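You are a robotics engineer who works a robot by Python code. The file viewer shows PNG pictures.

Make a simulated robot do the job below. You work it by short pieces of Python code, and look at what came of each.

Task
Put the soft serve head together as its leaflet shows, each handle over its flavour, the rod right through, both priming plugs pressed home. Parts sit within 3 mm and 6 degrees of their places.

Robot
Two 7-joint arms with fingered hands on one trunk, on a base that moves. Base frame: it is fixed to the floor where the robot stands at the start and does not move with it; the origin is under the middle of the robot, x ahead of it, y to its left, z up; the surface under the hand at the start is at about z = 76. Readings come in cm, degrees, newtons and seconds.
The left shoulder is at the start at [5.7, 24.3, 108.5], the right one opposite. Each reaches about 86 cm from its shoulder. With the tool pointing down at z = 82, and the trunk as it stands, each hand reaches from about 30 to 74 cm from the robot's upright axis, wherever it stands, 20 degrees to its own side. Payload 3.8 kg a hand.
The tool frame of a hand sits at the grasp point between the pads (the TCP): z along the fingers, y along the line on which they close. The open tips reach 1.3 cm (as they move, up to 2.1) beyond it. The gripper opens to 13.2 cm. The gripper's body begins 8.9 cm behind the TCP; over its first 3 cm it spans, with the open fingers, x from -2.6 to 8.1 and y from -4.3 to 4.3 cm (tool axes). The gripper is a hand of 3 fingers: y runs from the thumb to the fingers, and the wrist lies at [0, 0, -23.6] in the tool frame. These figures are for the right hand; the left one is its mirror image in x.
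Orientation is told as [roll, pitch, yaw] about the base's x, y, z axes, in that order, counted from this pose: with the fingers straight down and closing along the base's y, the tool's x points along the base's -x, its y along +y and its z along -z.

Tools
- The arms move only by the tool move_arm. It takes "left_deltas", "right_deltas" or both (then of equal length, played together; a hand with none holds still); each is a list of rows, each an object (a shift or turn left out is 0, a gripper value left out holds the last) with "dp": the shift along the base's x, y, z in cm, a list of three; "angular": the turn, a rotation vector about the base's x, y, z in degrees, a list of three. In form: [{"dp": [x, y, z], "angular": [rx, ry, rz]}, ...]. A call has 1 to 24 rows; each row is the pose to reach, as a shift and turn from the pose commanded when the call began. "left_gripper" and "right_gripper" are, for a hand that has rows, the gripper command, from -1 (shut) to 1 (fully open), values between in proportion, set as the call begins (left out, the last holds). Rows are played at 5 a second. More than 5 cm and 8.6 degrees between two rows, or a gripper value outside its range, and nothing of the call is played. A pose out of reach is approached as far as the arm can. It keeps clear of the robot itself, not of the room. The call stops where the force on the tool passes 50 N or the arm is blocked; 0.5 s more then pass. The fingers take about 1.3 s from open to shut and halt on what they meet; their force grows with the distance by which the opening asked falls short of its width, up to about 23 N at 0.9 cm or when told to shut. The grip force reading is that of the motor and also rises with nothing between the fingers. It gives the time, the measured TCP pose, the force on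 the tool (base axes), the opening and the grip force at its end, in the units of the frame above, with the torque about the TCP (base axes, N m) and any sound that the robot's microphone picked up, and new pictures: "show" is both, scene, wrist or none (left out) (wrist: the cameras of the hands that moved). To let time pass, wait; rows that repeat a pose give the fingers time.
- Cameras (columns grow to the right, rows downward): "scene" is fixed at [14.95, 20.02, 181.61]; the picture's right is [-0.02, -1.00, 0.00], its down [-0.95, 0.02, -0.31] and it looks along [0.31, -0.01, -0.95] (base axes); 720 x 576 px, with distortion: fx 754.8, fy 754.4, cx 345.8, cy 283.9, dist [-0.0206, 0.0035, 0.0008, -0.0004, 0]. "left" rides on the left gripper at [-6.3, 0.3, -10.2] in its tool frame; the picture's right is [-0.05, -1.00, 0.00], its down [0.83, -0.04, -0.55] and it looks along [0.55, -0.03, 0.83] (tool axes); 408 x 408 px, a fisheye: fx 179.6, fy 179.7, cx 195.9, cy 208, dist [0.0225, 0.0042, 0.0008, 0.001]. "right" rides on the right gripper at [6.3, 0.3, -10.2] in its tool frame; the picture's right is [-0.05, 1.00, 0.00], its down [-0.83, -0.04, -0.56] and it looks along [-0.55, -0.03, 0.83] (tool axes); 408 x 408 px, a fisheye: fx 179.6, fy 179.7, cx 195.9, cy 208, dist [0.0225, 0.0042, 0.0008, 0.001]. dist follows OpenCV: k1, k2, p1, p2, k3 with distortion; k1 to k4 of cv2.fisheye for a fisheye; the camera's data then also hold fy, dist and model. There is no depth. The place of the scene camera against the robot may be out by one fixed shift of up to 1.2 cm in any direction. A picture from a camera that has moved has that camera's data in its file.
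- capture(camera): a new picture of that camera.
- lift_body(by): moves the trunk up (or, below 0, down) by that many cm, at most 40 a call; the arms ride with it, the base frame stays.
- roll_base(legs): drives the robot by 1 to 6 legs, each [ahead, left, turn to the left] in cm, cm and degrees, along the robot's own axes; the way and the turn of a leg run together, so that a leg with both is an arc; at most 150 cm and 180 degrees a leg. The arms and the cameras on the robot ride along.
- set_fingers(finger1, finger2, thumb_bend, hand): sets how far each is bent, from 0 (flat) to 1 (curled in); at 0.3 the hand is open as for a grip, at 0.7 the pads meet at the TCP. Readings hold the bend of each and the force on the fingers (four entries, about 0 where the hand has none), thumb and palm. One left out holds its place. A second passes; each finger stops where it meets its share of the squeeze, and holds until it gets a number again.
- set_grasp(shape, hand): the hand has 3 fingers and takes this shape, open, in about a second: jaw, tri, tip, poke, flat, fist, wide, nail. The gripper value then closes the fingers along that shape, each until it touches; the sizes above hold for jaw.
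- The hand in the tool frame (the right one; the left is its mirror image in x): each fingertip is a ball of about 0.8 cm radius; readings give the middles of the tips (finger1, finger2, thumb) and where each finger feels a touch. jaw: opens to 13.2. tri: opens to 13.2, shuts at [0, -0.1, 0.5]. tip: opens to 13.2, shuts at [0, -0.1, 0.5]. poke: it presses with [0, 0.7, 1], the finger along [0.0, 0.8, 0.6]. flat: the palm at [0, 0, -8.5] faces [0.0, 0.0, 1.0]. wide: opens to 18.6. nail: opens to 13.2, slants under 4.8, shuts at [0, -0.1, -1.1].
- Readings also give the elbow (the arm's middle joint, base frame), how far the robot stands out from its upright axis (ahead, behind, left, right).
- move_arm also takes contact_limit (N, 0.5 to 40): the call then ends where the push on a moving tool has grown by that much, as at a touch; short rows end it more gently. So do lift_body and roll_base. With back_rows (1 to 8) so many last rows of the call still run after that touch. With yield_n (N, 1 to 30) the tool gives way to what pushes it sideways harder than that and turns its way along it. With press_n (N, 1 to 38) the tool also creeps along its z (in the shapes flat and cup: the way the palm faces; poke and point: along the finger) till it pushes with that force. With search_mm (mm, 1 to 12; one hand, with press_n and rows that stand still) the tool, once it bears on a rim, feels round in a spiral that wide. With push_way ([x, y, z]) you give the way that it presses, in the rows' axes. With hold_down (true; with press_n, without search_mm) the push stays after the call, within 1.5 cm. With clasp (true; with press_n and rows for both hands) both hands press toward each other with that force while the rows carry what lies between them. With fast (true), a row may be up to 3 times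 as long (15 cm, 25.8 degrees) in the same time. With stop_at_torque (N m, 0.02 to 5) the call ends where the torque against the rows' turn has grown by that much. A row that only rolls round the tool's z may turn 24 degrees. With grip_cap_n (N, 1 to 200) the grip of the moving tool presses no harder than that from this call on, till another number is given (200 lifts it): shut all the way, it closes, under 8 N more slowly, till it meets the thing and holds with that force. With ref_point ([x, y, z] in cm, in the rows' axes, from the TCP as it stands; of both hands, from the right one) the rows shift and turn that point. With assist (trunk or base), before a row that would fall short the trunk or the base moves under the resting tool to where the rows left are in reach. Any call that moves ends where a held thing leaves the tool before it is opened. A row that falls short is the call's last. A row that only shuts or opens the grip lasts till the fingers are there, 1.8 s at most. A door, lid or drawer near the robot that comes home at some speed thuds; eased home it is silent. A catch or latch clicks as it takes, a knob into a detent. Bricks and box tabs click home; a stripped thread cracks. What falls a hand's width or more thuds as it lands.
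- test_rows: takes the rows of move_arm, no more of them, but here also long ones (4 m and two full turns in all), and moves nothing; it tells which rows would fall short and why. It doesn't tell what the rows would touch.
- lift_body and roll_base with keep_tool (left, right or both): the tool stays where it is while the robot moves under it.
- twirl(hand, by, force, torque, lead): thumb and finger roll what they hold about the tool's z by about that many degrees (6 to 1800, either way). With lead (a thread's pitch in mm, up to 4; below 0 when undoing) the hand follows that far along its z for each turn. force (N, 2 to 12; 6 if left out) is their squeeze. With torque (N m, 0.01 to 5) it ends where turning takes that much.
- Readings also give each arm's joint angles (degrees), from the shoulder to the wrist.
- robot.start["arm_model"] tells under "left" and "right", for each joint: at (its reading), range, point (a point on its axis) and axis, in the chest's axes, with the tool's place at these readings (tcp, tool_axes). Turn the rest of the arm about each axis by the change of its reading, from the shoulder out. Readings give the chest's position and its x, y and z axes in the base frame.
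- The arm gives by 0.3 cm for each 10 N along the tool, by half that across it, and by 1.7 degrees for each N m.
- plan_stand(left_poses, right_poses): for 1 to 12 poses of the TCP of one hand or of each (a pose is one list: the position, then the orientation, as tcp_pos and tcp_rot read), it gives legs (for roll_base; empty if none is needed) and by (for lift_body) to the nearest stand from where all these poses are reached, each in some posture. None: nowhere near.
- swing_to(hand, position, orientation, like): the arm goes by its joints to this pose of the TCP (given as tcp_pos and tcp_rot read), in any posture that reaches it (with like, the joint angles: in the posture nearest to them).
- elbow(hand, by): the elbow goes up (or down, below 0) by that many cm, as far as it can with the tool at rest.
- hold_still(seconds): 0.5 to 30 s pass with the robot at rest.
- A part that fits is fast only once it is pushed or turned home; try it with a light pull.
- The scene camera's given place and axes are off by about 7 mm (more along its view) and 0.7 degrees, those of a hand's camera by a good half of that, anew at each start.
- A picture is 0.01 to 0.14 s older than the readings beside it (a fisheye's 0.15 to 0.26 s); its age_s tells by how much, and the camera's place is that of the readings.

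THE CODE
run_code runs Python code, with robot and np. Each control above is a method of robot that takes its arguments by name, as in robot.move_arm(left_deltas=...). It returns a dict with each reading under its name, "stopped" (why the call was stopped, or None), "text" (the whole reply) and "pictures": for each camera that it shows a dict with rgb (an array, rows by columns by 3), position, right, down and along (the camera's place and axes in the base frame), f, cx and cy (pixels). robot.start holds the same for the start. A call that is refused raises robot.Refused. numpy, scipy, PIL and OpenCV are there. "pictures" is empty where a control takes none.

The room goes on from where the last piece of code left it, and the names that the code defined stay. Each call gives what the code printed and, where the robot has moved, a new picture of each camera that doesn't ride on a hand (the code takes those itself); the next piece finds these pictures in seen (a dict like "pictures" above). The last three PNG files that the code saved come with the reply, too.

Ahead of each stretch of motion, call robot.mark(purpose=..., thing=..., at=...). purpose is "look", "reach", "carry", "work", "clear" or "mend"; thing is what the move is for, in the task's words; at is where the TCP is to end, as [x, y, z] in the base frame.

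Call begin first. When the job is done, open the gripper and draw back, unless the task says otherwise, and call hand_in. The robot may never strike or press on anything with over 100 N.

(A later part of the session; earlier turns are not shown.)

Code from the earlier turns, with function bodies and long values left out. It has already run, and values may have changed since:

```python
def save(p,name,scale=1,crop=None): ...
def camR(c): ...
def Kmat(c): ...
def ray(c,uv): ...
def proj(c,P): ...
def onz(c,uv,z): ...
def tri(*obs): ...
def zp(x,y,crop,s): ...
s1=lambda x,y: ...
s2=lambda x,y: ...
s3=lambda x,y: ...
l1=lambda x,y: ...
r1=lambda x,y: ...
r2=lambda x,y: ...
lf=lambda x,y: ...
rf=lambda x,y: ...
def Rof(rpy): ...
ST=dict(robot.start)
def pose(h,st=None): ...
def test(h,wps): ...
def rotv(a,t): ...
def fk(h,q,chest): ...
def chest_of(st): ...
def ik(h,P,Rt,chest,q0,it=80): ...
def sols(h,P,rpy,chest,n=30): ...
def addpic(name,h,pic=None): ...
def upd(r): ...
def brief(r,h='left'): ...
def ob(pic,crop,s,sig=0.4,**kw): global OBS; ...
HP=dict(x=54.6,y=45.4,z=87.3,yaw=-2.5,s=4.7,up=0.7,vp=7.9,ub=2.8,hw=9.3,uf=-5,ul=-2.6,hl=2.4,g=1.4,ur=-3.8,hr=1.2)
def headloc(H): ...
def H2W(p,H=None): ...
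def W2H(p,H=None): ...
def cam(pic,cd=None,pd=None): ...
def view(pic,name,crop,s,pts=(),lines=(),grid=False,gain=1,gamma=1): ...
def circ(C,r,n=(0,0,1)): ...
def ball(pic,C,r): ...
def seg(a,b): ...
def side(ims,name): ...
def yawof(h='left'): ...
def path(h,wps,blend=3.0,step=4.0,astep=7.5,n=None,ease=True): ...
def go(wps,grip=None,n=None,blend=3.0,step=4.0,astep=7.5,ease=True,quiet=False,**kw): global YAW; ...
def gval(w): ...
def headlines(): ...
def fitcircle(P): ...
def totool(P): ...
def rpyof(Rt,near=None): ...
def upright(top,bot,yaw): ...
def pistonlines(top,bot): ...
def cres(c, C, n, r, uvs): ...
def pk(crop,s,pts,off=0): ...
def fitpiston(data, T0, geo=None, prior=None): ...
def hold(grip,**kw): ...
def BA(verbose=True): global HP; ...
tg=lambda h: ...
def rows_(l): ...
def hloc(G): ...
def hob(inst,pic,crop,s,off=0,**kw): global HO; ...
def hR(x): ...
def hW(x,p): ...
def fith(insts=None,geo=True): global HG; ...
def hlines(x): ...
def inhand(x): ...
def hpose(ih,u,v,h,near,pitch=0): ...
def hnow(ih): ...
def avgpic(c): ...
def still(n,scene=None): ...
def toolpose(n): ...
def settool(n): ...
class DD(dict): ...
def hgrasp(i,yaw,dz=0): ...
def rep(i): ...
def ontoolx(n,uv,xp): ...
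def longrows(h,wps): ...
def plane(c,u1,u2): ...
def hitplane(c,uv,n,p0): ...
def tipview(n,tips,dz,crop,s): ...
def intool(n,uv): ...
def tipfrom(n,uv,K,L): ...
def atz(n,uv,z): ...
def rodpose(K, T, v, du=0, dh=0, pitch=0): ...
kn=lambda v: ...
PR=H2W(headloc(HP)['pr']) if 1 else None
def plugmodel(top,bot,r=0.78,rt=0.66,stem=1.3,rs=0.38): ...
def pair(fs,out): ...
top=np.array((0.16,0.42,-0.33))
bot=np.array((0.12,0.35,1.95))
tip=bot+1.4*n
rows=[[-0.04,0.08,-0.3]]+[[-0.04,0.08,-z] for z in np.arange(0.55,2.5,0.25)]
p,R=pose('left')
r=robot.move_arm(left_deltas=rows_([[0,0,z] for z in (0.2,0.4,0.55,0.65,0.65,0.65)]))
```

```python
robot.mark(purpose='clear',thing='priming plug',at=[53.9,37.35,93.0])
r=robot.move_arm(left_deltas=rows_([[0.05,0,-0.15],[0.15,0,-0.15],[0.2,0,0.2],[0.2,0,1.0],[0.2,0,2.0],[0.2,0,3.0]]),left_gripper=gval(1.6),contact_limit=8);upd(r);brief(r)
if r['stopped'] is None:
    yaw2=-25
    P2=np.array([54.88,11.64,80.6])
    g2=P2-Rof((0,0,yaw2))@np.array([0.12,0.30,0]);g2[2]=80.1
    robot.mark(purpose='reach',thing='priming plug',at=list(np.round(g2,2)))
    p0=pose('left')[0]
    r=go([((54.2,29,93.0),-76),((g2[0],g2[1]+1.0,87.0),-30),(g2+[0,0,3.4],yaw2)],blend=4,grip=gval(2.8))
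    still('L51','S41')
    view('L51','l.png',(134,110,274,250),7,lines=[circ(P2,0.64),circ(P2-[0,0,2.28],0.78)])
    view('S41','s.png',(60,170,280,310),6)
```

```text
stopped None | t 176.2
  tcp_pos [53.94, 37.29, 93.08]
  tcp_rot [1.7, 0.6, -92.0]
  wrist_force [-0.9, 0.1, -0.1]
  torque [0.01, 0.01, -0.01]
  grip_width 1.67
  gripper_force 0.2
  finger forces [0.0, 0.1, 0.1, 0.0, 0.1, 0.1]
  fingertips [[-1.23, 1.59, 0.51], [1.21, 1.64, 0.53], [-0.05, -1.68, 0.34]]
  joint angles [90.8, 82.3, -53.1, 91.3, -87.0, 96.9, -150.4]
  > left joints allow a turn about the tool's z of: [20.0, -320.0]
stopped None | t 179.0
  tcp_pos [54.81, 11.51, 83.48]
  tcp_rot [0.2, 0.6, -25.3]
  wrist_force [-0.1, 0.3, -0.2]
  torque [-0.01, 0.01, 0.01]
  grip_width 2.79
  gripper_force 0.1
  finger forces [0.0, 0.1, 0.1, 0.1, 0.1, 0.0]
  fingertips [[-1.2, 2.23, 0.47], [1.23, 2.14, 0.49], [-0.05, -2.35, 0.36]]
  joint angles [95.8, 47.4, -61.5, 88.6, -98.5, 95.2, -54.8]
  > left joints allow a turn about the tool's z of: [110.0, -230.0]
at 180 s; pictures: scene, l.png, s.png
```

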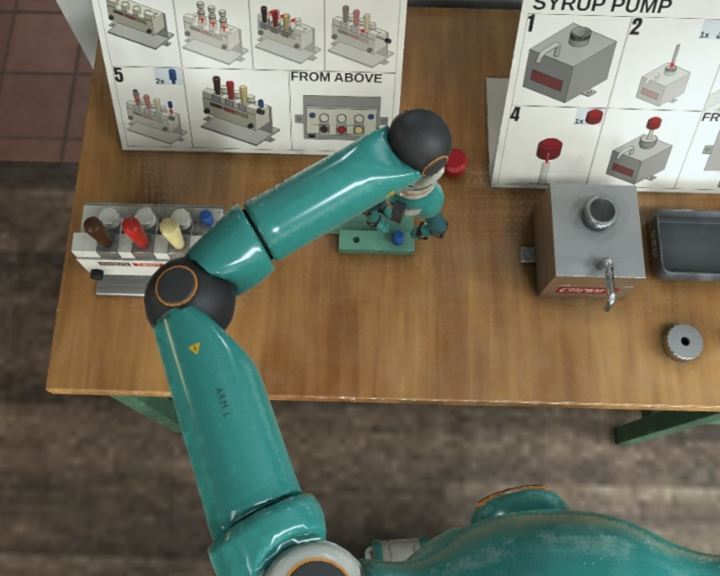

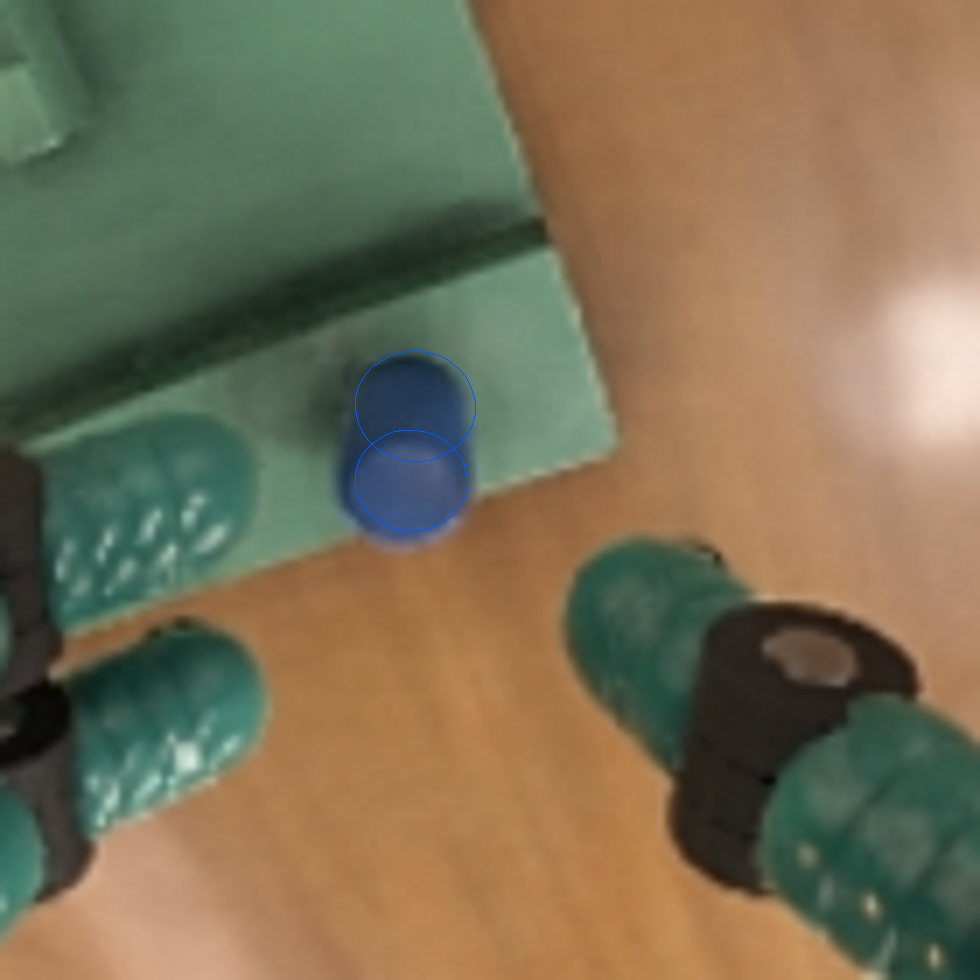

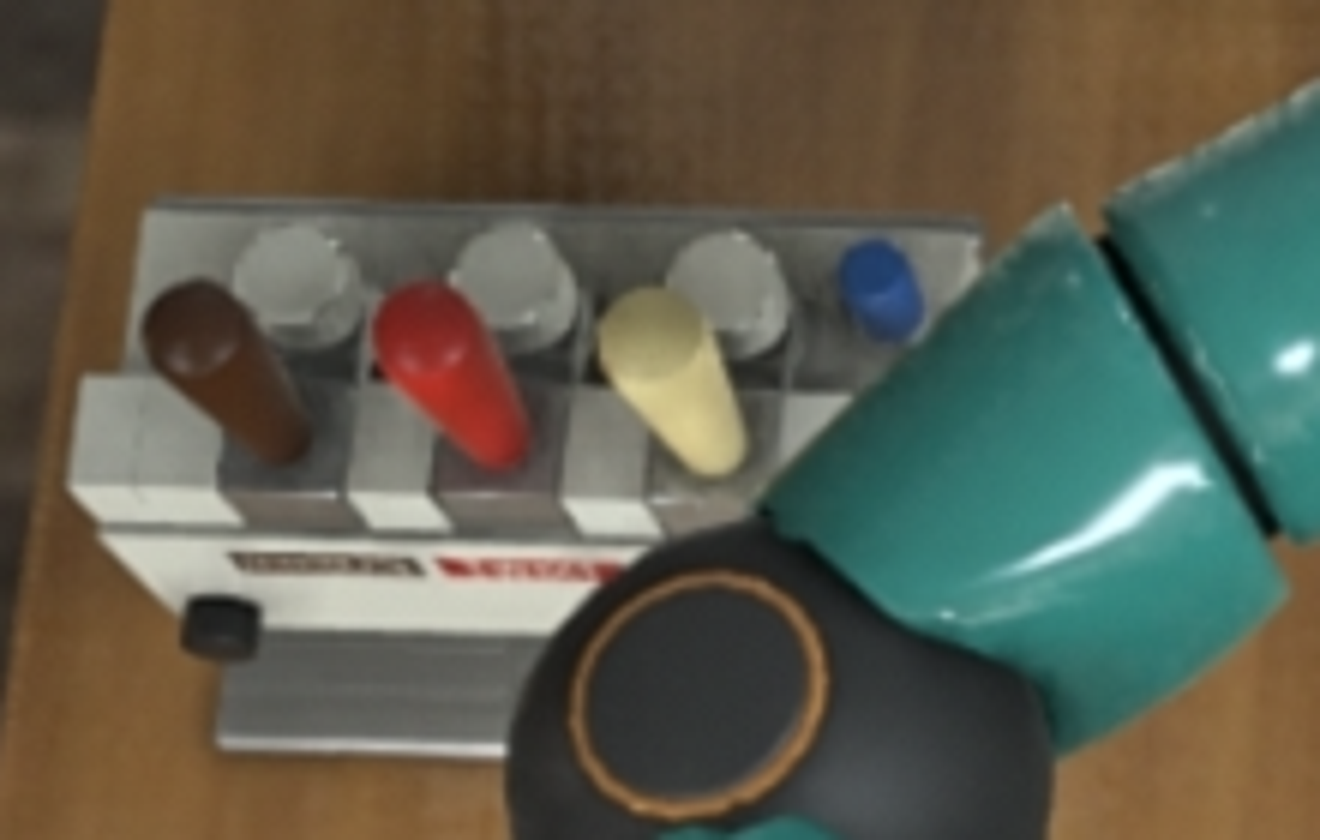

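```python
crop=(134,110,274,250)
P2m=onz(cam('L51'),zp(405,488,crop,7),80.6);print(P2m, ST['left_elbow'])
settool('L51')
g2=P2m-Rof((0,0,yaw2))@np.array([0.13,0.34,0]);g2[2]=80.15
r=go([(g2,yaw2)],step=1.2,contact_limit=6)
if r['stopped'] is None:
    r=hold(-1,grip_cap_n=7)
    print(ST['left_grip_width'],ST['left_finger forces'],ST.get('left_touch'))
    still('L52')
    view('L52','l.png',(134,130,254,250),8)
```

```text
[54.83 11.74 80.6 ] [37.76, 35.93, 105.29]
tool by picture [54.83 11.52 83.55] [  0.22   0.55 -25.41] read [54.8, 11.53, 83.49] [0.2, 0.6, -25.4]
stopped None | t 181.3
  tcp_pos [54.77, 11.21, 79.96]
  tcp_rot [0.0, -0.1, -24.9]
  wrist_force [-0.5, -1.2, 0.8]
  torque [-0.02, 0.02, -0.02]
  grip_width 2.79
  gripper_force 0.0
  finger forces [0.0, 0.1, 0.0, 0.1, 0.0, 0.1]
  fingertips [[-1.2, 2.23, 0.47], [1.23, 2.14, 0.49], [-0.05, -2.35, 0.36]]
  joint angles [92.9, 46.4, -62.8, 88.2, -101.2, 91.6, -54.6]
  > left joints allow a turn about the tool's z of: [110.0, -230.0]
0.62 [1.7, 3.0, 0.0, 0.0, 4.2, 0.0] [[-0.64, 0.56, 0.51], [0.82, 0.7, 0.61], [0.08, -0.6, 0.41]]
at 183 s; pictures: scene, l.png
```

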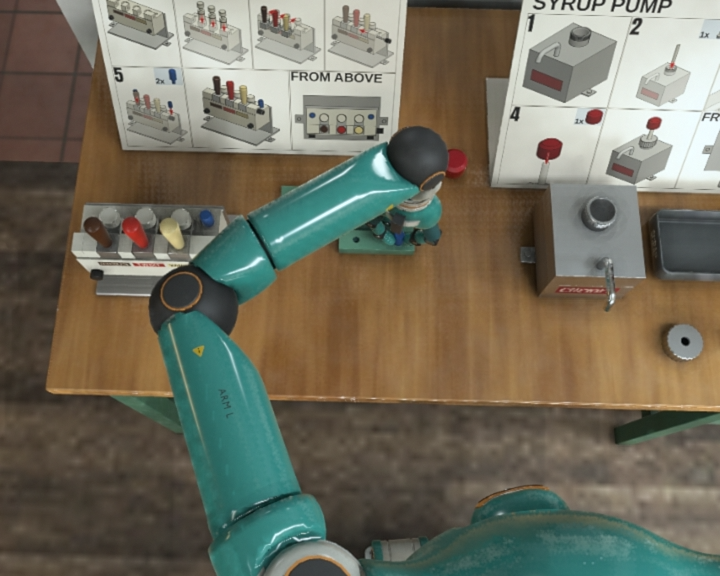

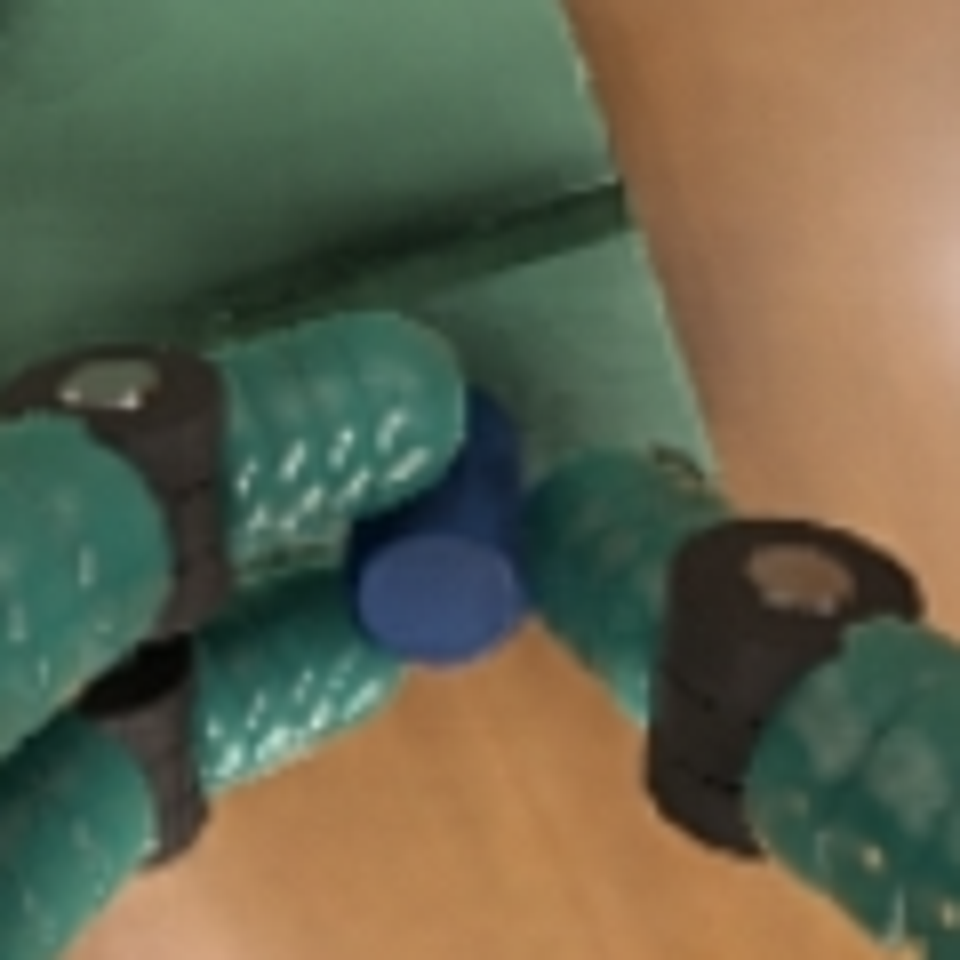

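```python
PL=H2W(headloc(HP)['pl']);print(PL)
yaw3=40
tg=np.array(PL)-Rof((0,0,yaw3))@np.array([0.13,0.32,0]);tg[2]=94.3
p0=pose('left')[0]
robot.mark(purpose='carry',thing='priming plug',at=[round(tg[0],2),round(tg[1],2),89.7])
r=go([(p0+[0,0,2.6],yaw2)],step=1.0,grip=-1,grip_cap_n=11,contact_limit=10)
if r['stopped'] is None and 0.3<ST['left_grip_width']<0.9:
    r=go([((55.3,27,97.8),0),((55.5,51.0,97.8),38),(tg,yaw3)],blend=3.0)
    still('L53','S42')
    view('L53','l.png',(134,110,274,250),7,lines=headlines())
```

```text
[54.64 52.92 87.82]
stopped None | t 184.7
  tcp_pos [54.68, 11.27, 82.75]
  tcp_rot [0.0, -0.1, -24.9]
  wrist_force [0.1, -0.1, 0.8]
  torque [0.0, -0.01, -0.02]
  grip_width 0.6
  gripper_force 10.6
  finger forces [3.8, 7.3, 0.0, 0.0, 9.2, 0.1]
  fingertips [[-1.18, 0.8, 0.5], [1.2, 1.23, 0.52], [-0.09, -1.08, 0.33]]
  joint angles [95.0, 47.3, -61.6, 89.1, -99.3, 93.9, -54.1]
  > left_touch: [[-0.56, 0.49, 0.57], [0.82, 0.82, 0.59], [0.09, -0.47, 0.4]]
  > left joints allow a turn about the tool's z of: [110.0, -230.0]
stopped None | t 188.2
  tcp_pos [55.12, 52.79, 94.3]
  tcp_rot [-0.1, -0.2, 39.9]
  wrist_force [0.6, -0.3, 0.4]
  torque [0.0, -0.03, 0.01]
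  grip_width 0.52
  gripper_force 10.7
  finger forces [4.0, 8.2, 0.0, 0.0, 9.2, 0.0]
  fingertips [[-1.18, 0.8, 0.5], [1.2, 1.23, 0.52], [-0.09, -1.08, 0.33]]
  joint angles [93.1, 85.2, -57.2, 63.3, -87.1, 98.3, -48.5]
  > left_touch: [[-0.56, 0.53, 0.46], [0.75, 0.79, 0.5], [0.13, -0.43, 0.34]]
  > left joints allow a turn about the tool's z of: [120.0, -220.0]
at 189 s; pictures: scene, l.png
```

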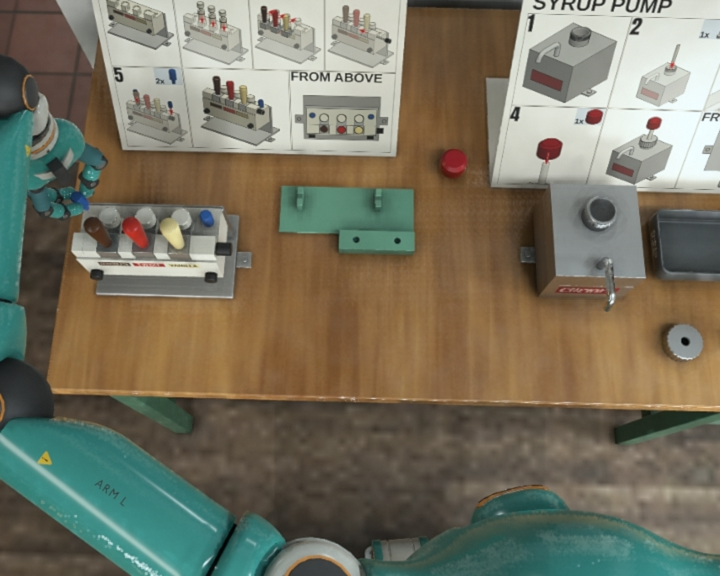

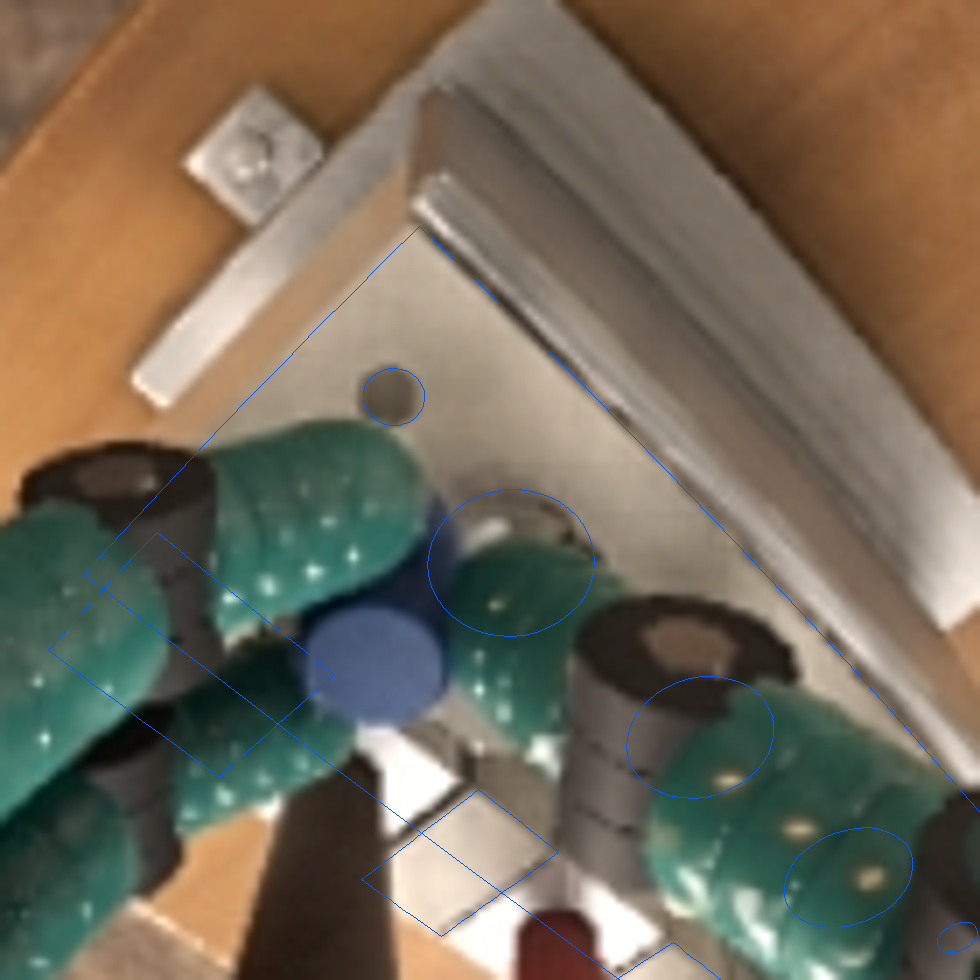

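```python
settool('L53')
top2=np.array((0.2,0.39,-0.5));bot2=np.array((0.17,0.36,1.78))
crop=(170,166,210,218)
view('L53','a.png',crop,18,lines=plugmodel(top2,bot2,0.78,0.64,1.4),gamma=0.6)
view('L53','b.png',crop,18,gamma=0.6)
pair(['a.png','b.png'],'l.png')
cs=(64,184,100,224)
view('S42','a.png',cs,20,lines=plugmodel(top2,bot2,0.78,0.64,1.4)+headlines(),gamma=0.7)
view('S42','b.png',cs,20,gamma=0.7)
pair(['a.png','b.png'],'s.png')
view('S42','s2.png',(60,190,260,310),7)
```

```text
tool by picture [55.11 52.79 94.28] [-0.11 -0.22 39.87] read [55.1, 52.77, 94.29] [-0.1, -0.2, 39.9]
at 189 s; pictures: l.png, s.png, s2.png
```

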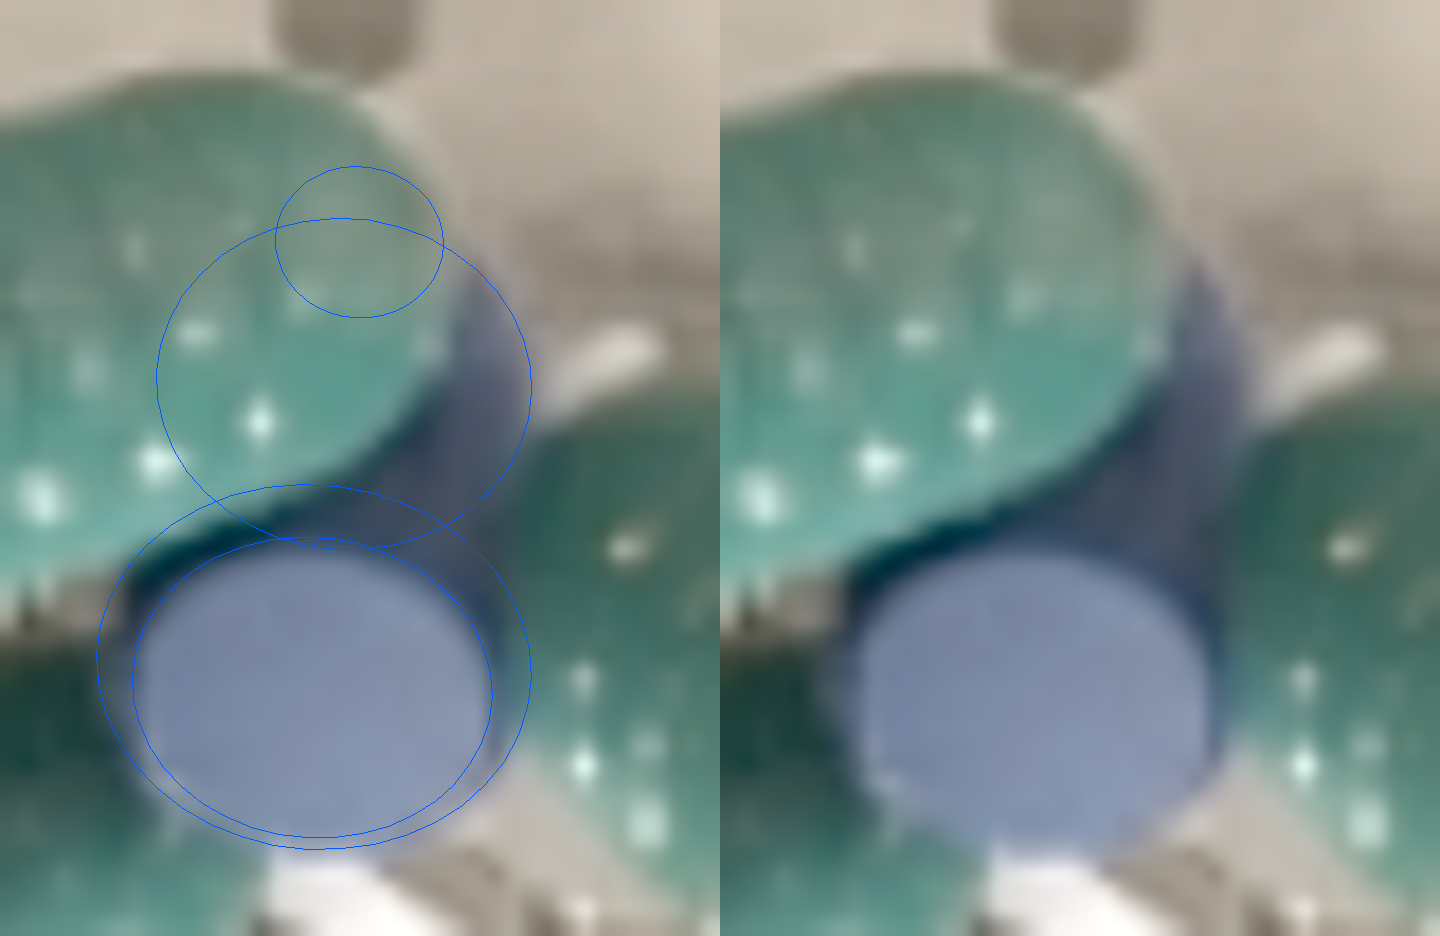

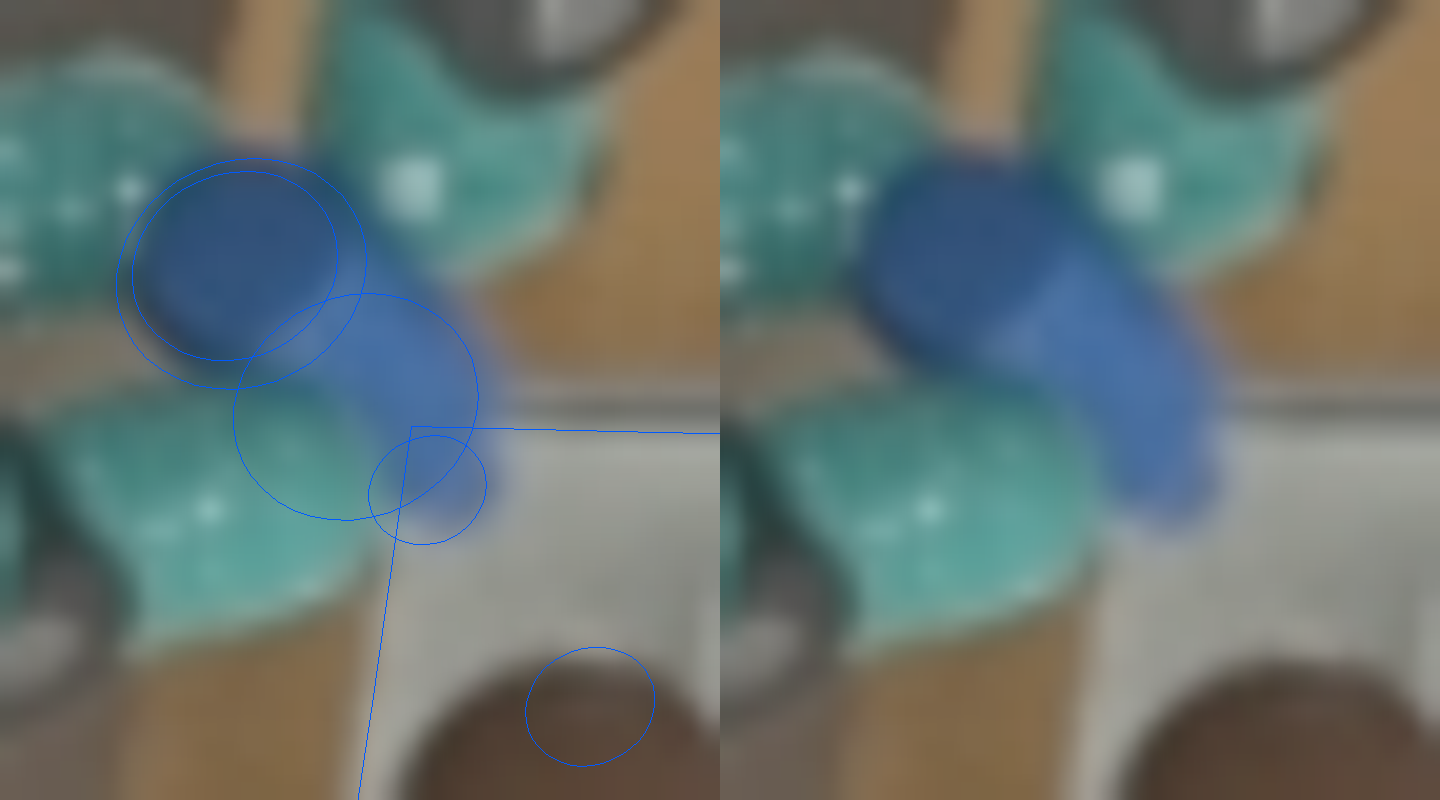

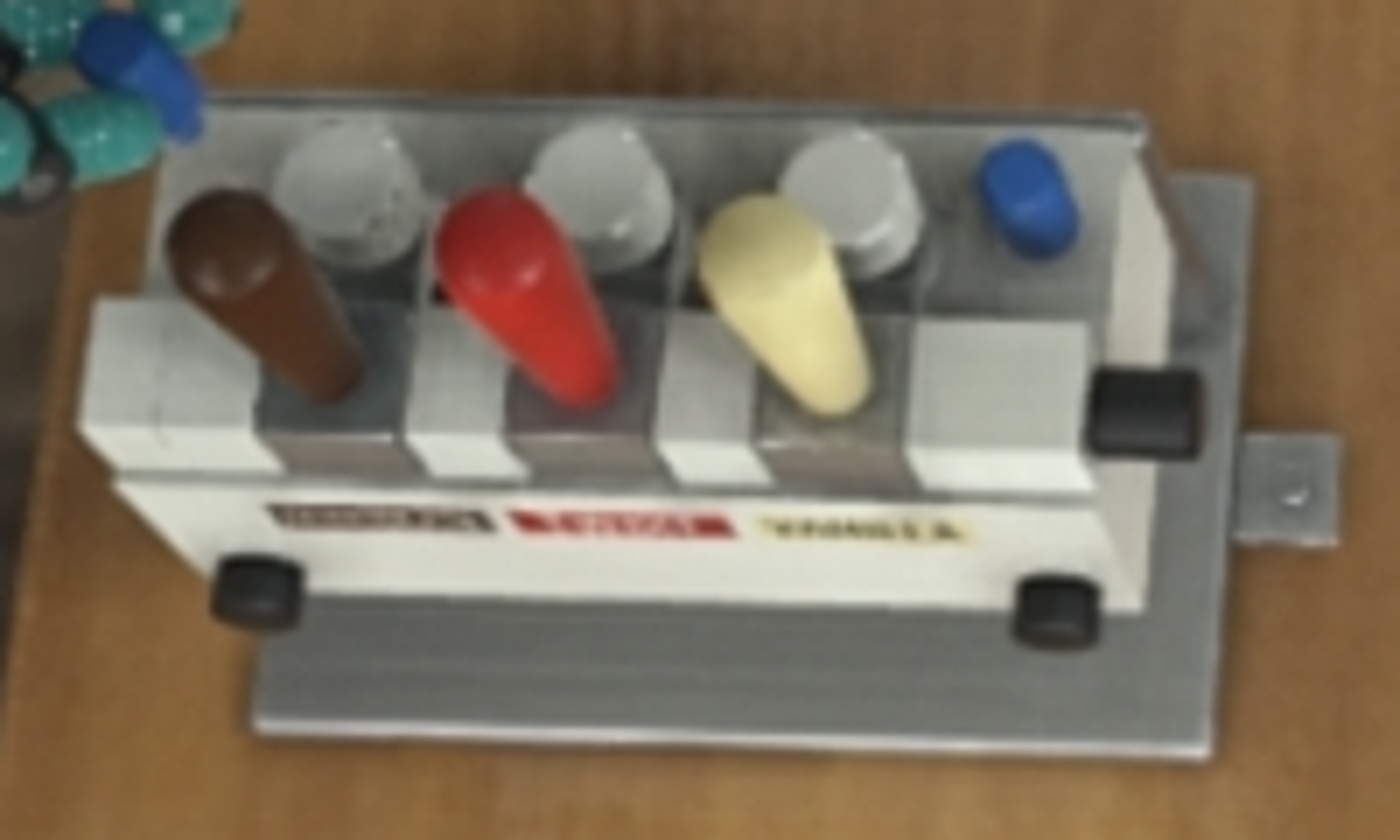

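```python
top2=np.array((0.24,0.385,-0.5));bot2=np.array((0.19,0.36,1.78))
n2=(bot2-top2)/np.linalg.norm(bot2-top2);tip2=bot2+1.35*n2
PLm=onz(cam('L53'),zp(390,396,(134,110,274,250),7),87.82);print(PLm,PL)
rp2=rpyof(upright(top2,bot2,yaw3));Rt=Rof(rp2);print(rp2,Rt@n2)
tgt=np.array(PLm)+[0,0,0.8]-Rt@tip2;print(tgt,pose('left')[0])
r=go([(tgt,rp2)],step=1.0,contact_limit=4)
still('L54','S43')
settool('L54');p,R=pose('left');print('tip',p+R@tip2,'hole',PLm)
view('L54','l.png',(150,140,240,230),11,lines=headlines()+plugmodel(top2,bot2,0.78,0.64,1.35),gamma=0.7)
cs=(68,195,108,235)
view('S43','s.png',cs,20,lines=plugmodel(top2,bot2,0.78,0.64,1.35)+headlines(),gamma=0.7)
```

```text
[54.62 52.97 87.82] [54.64 52.92 87.82]
[ 0.63  1.26 40.01] [-0. -0. -1.]
[55.04 52.83 91.74] [55.11 52.79 94.28]
stopped None | t 190.3
  tcp_pos [55.1, 52.58, 91.62]
  tcp_rot [0.5, 1.5, 40.1]
  wrist_force [-0.7, -0.4, -0.5]
  torque [0.02, -0.04, 0.02]
  grip_width 0.52
  gripper_force 11.4
  finger forces [4.0, 8.2, 0.1, 0.1, 9.2, 0.1]
  fingertips [[-1.18, 0.8, 0.5], [1.2, 1.23, 0.52], [-0.09, -1.08, 0.33]]
  joint angles [90.8, 83.9, -57.8, 62.2, -86.6, 96.8, -48.9]
  > left_touch: [[-0.58, 0.51, 0.53], [0.82, 0.83, 0.4], [0.13, -0.47, 0.48]]
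  > left joints allow a turn about the tool's z of: [120.0, -220.0]
tool by picture [55.05 52.64 91.73] [ 0.48  1.42 40.21] read [55.08, 52.59, 91.64] [0.5, 1.4, 40.3]
tip [54.63 52.78 88.6 ] hole [54.62 52.97 87.82]
at 191 s; pictures: scene, l.png, s.png
```

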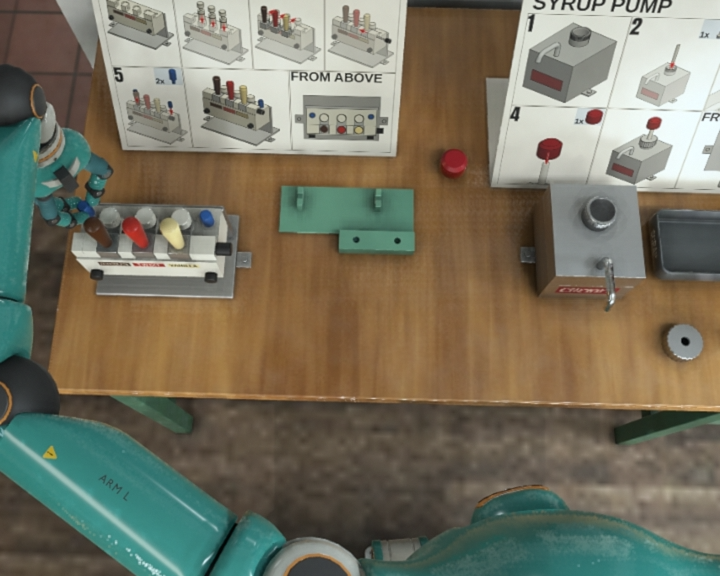

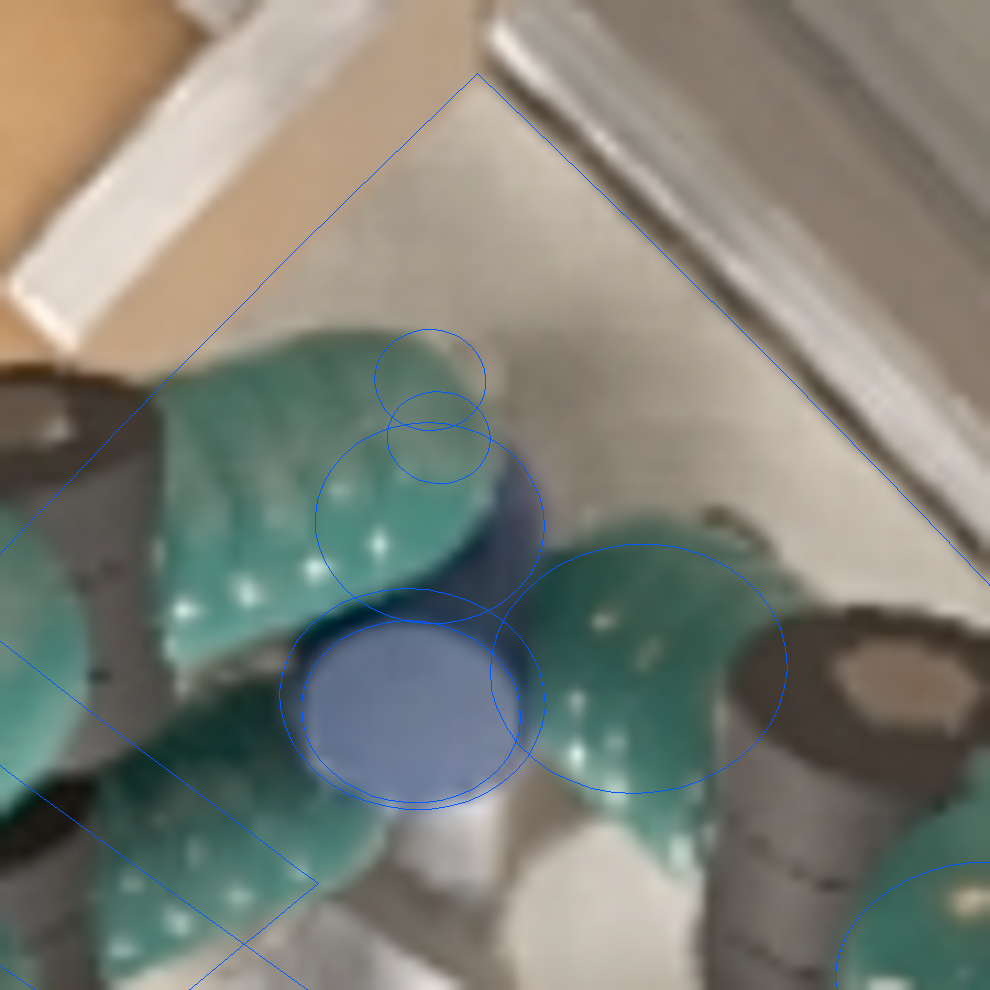

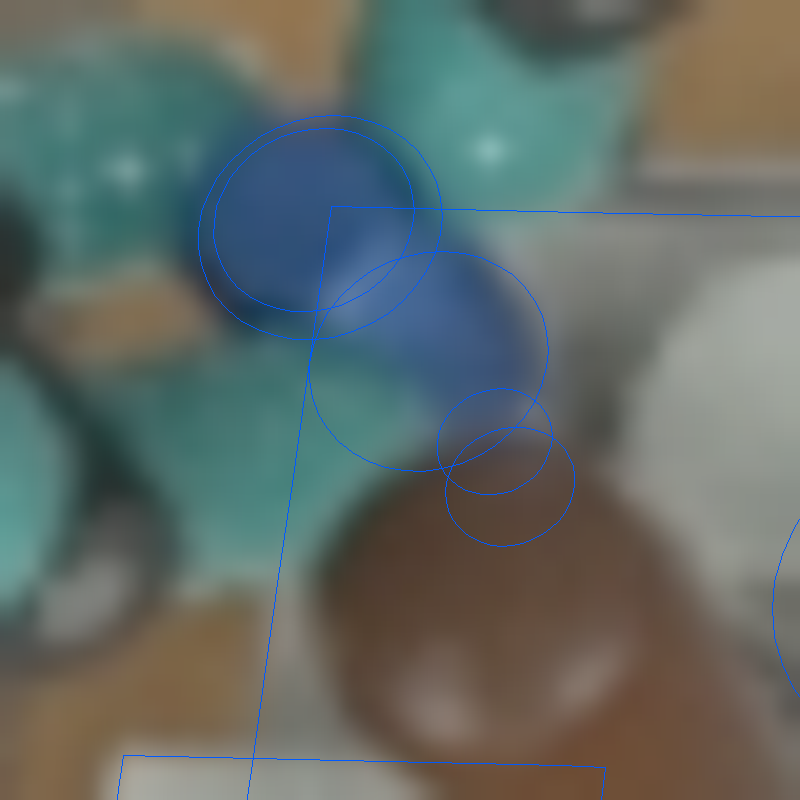

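```python
view('L53','a.png',(174,126,214,176),18,lines=headlines())
view('L54','b.png',(174,130,214,180),18,lines=headlines())
pair(['a.png','b.png'],'l.png')
```

```text
at 191 s; pictures: l.png
```

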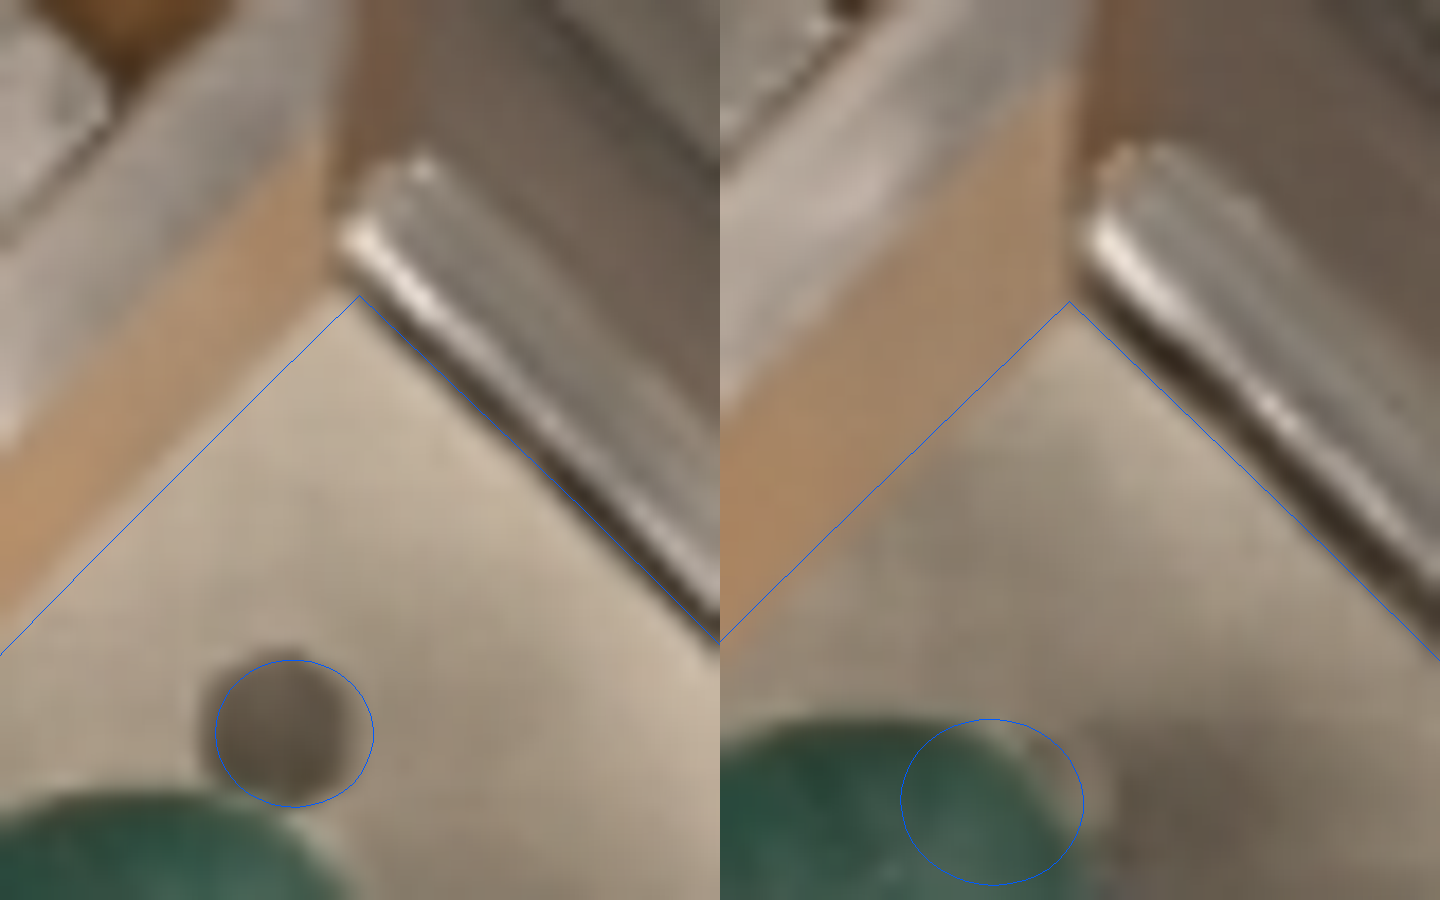

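```python
rows=[[0.0,0.10,-0.3]]+[[0.0,0.10,-z] for z in np.arange(0.55,2.5,0.25)]
r=robot.move_arm(left_deltas=rows_(rows),contact_limit=4);upd(r);brief(r)
still('L55')
settool('L55');p,R=pose('left');print('tip',p+R@tip2,'bot',p+R@bot2,'hole',PL)
view('L55','l.png',(150,140,240,230),11,lines=headlines()+plugmodel(top2,bot2,0.78,0.64,1.35),gamma=0.7)
```

```text
stopped stopped in row 9 (left hand): the force on the tool changed by as much as was asked; the commanded pose now lies on the row's line, as far along as the tool got | t 193.5
  tcp_pos [54.94, 52.85, 89.64]
  tcp_rot [0.4, 1.4, 40.3]
  wrist_force [-0.3, -1.4, 2.0]
  torque [0.02, 0.02, -0.04]
  grip_width 0.54
  gripper_force 11.2
  finger forces [4.0, 9.3, 0.0, 0.0, 10.6, 0.1]
  fingertips [[-1.25, 0.58, 0.47], [1.2, 1.23, 0.52], [0.0, -1.23, 0.39]]
  joint angles [90.2, 84.3, -60.9, 62.9, -84.9, 93.3, -48.8]
  > left_touch: [[-0.6, 0.51, 0.5], [0.82, 0.77, 0.53], [0.07, -0.52, 0.27]]
  > left joints allow a turn about the tool's z of: [120.0, -220.0]
  > heard: snap
  > stopped in row 9 (left hand): the force on the tool changed by as much as was asked; the commanded pose now lies on the row's line, as far along as the tool got
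tool by picture [54.96 52.9  89.65] [ 0.5   1.43 40.22] read [54.94, 52.86, 89.63] [0.5, 1.4, 40.3]
tip [54.54 53.03 86.53] bot [54.54 53.04 87.88] hole [54.64 52.92 87.82]
at 194 s; pictures: scene, l.png
```

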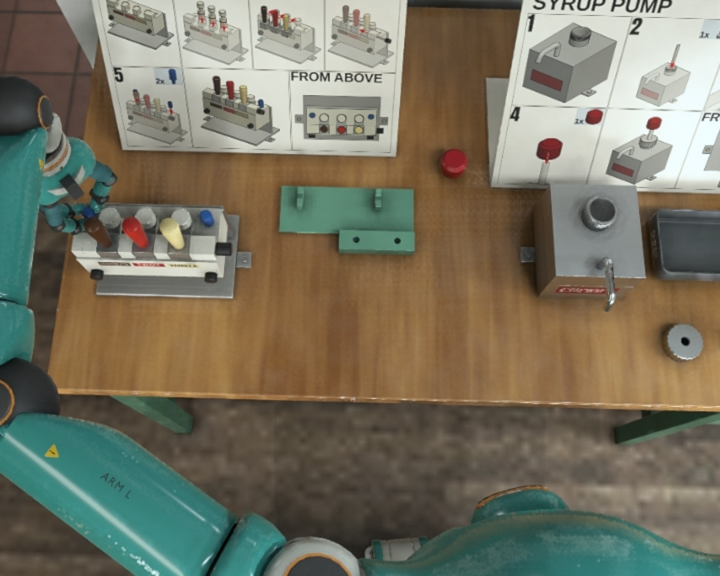

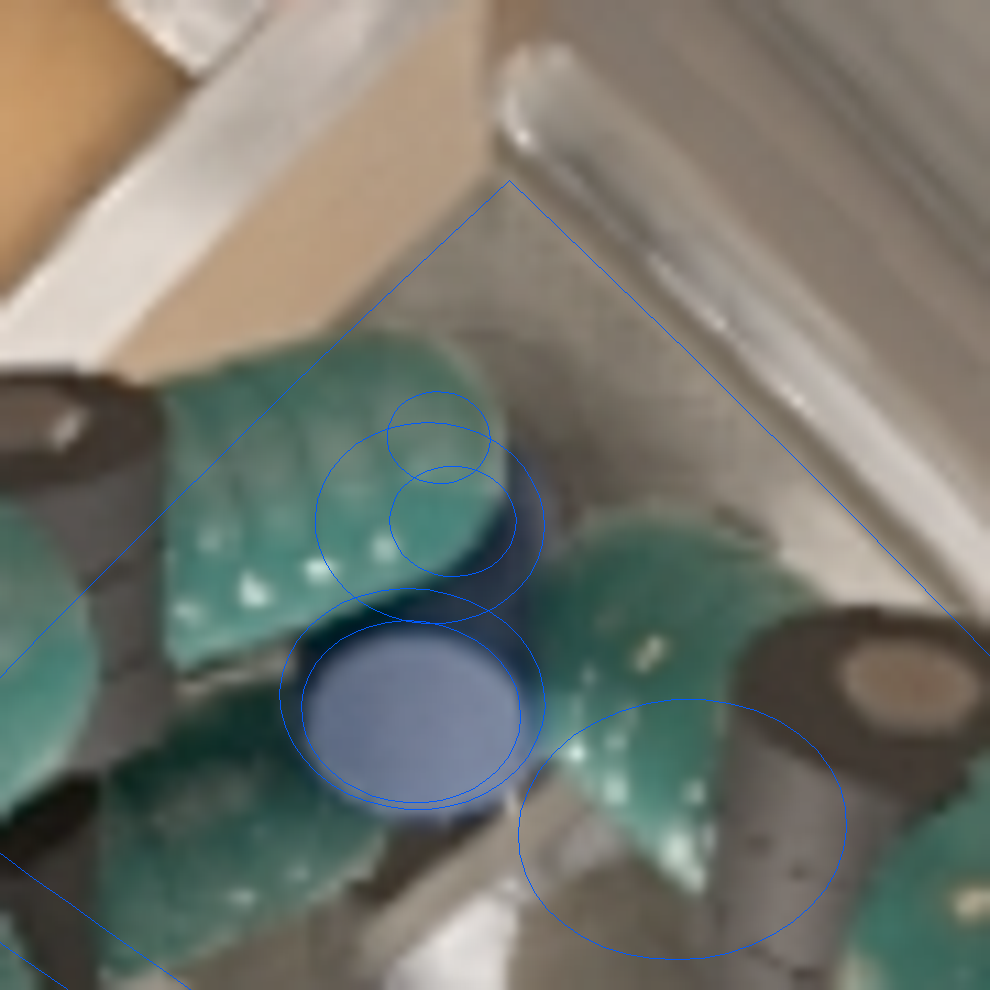

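```python
robot.mark(purpose='work',thing='priming plug',at=[54.95,52.85,89.5])
r=robot.move_arm(left_deltas=rows_([[0,0,-z] for z in (0.12,0.24,0.35,0.35)]),contact_limit=8);upd(r);brief(r)
r=robot.move_arm(left_deltas=rows_([[0,0,z] for z in (0.2,0.4,0.55,0.62,0.62,0.62)]));upd(r);brief(r)
```

```text
stopped None | t 195.0
  tcp_pos [55.03, 52.75, 89.59]
  tcp_rot [0.4, 1.3, 40.3]
  wrist_force [-0.2, -1.9, 7.6]
  torque [0.0, 0.02, 0.01]
  grip_width 0.55
  gripper_force 11.5
  finger forces [4.2, 10.2, 0.0, 0.0, 12.1, 0.0]
  fingertips [[-1.25, 0.58, 0.47], [1.22, 1.12, 0.5], [0.0, -1.23, 0.39]]
  joint angles [90.0, 84.3, -60.9, 62.9, -84.9, 93.2, -48.8]
  > left_touch: [[-0.56, 0.45, 0.48], [0.88, 0.82, 0.53], [0.08, -0.48, 0.41]]
  > left joints allow a turn about the tool's z of: [120.0, -220.0]
stopped None | t 196.3
  tcp_pos [54.97, 52.72, 89.87]
  tcp_rot [0.6, 1.4, 40.2]
  wrist_force [-0.6, -2.6, -3.8]
  torque [0.03, -0.04, 0.01]
  grip_width 0.51
  gripper_force 11.0
  finger forces [3.6, 9.0, 0.0, 0.0, 10.2, 0.0]
  fingertips [[-1.25, 0.58, 0.47], [1.22, 1.12, 0.5], [0.0, -1.23, 0.39]]
  joint angles [90.3, 84.3, -60.9, 62.9, -85.0, 93.6, -48.8]
  > left_mean force: [-0.45, -3.1, -2.92]
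  > left_touch: [[-0.61, 0.42, 0.45], [0.77, 0.71, 0.38], [0.15, -0.58, 0.38]]
  > right_mean force: [-0.22, 0.4, 0.19]
  > left joints allow a turn about the tool's z of: [120.0, -220.0]
at 196 s; pictures: scene
```

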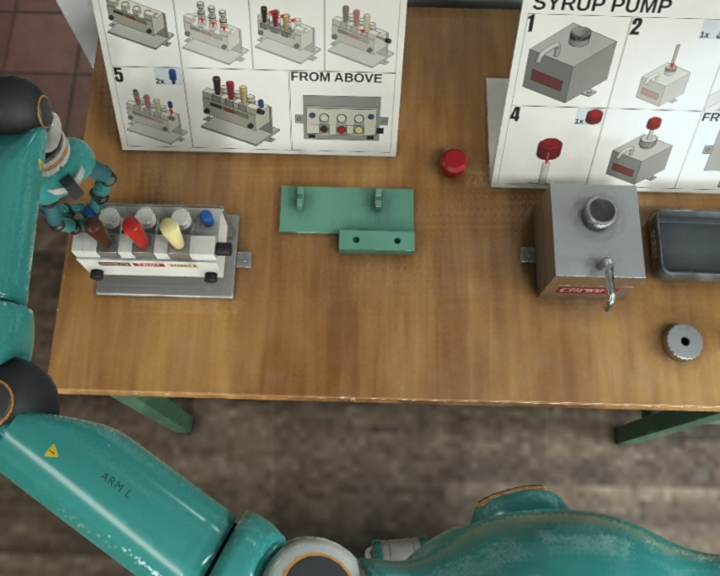

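```python
robot.mark(purpose='clear',thing='priming plug',at=[48,57,105])
r=robot.move_arm(left_deltas=rows_([[0,-0.03,-0.15],[0,-0.03,-0.15],[0,0,0.3],[0,0,1.2],[0,0,2.4],[0,0,3.4]]),left_gripper=gval(1.8),contact_limit=8);upd(r);brief(r)
if r['stopped'] is None:
    p0=pose('left')[0]
    r=go([(p0+[0,1.0,6.5],yaw3)],quiet=True)
    r=go([((48,57,105),yaw3)],grip=1,grip_cap_n=200)
    still('L56','S44')
    view('S44','s.png',(60,185,260,310),7)
    view('L56','l.png',(0,0,408,408),3)
```

```text
stopped None | t 198.5
  tcp_pos [54.94, 52.91, 93.3]
  tcp_rot [0.4, 1.4, 40.2]
  wrist_force [-0.2, 0.2, 0.0]
  torque [0.0, 0.02, 0.06]
  grip_width 1.91
  gripper_force 0.1
  finger forces [0.1, 0.0, 0.0, 0.0, 0.0, 0.0]
  fingertips [[-1.26, 1.64, 0.51], [1.17, 1.75, 0.44], [-0.03, -1.82, 0.42]]
  joint angles [94.3, 84.5, -60.0, 61.4, -85.9, 98.2, -49.3]
  > left joints allow a turn about the tool's z of: [120.0, -220.0]
stopped None | t 201.2
  tcp_pos [48.02, 56.92, 104.94]
  tcp_rot [-0.1, -0.1, 39.7]
  wrist_force [0.1, -1.2, 0.6]
  torque [0.0, 0.0, 0.0]
  grip_width 13.18
  gripper_force 0.1
  finger forces [0.0, 0.0, 0.1, 0.1, 0.1, 0.0]
  fingertips [[-1.18, 7.44, 0.56], [1.2, 7.34, 0.48], [0.07, -7.63, 0.41]]
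  joint angles [101.8, 96.6, -55.8, 65.9, -85.0, 111.0, -53.6]
  > left joints allow a turn about the tool's z of: [110.0, -220.0]
at 202 s; pictures: scene, s.png, l.png
```

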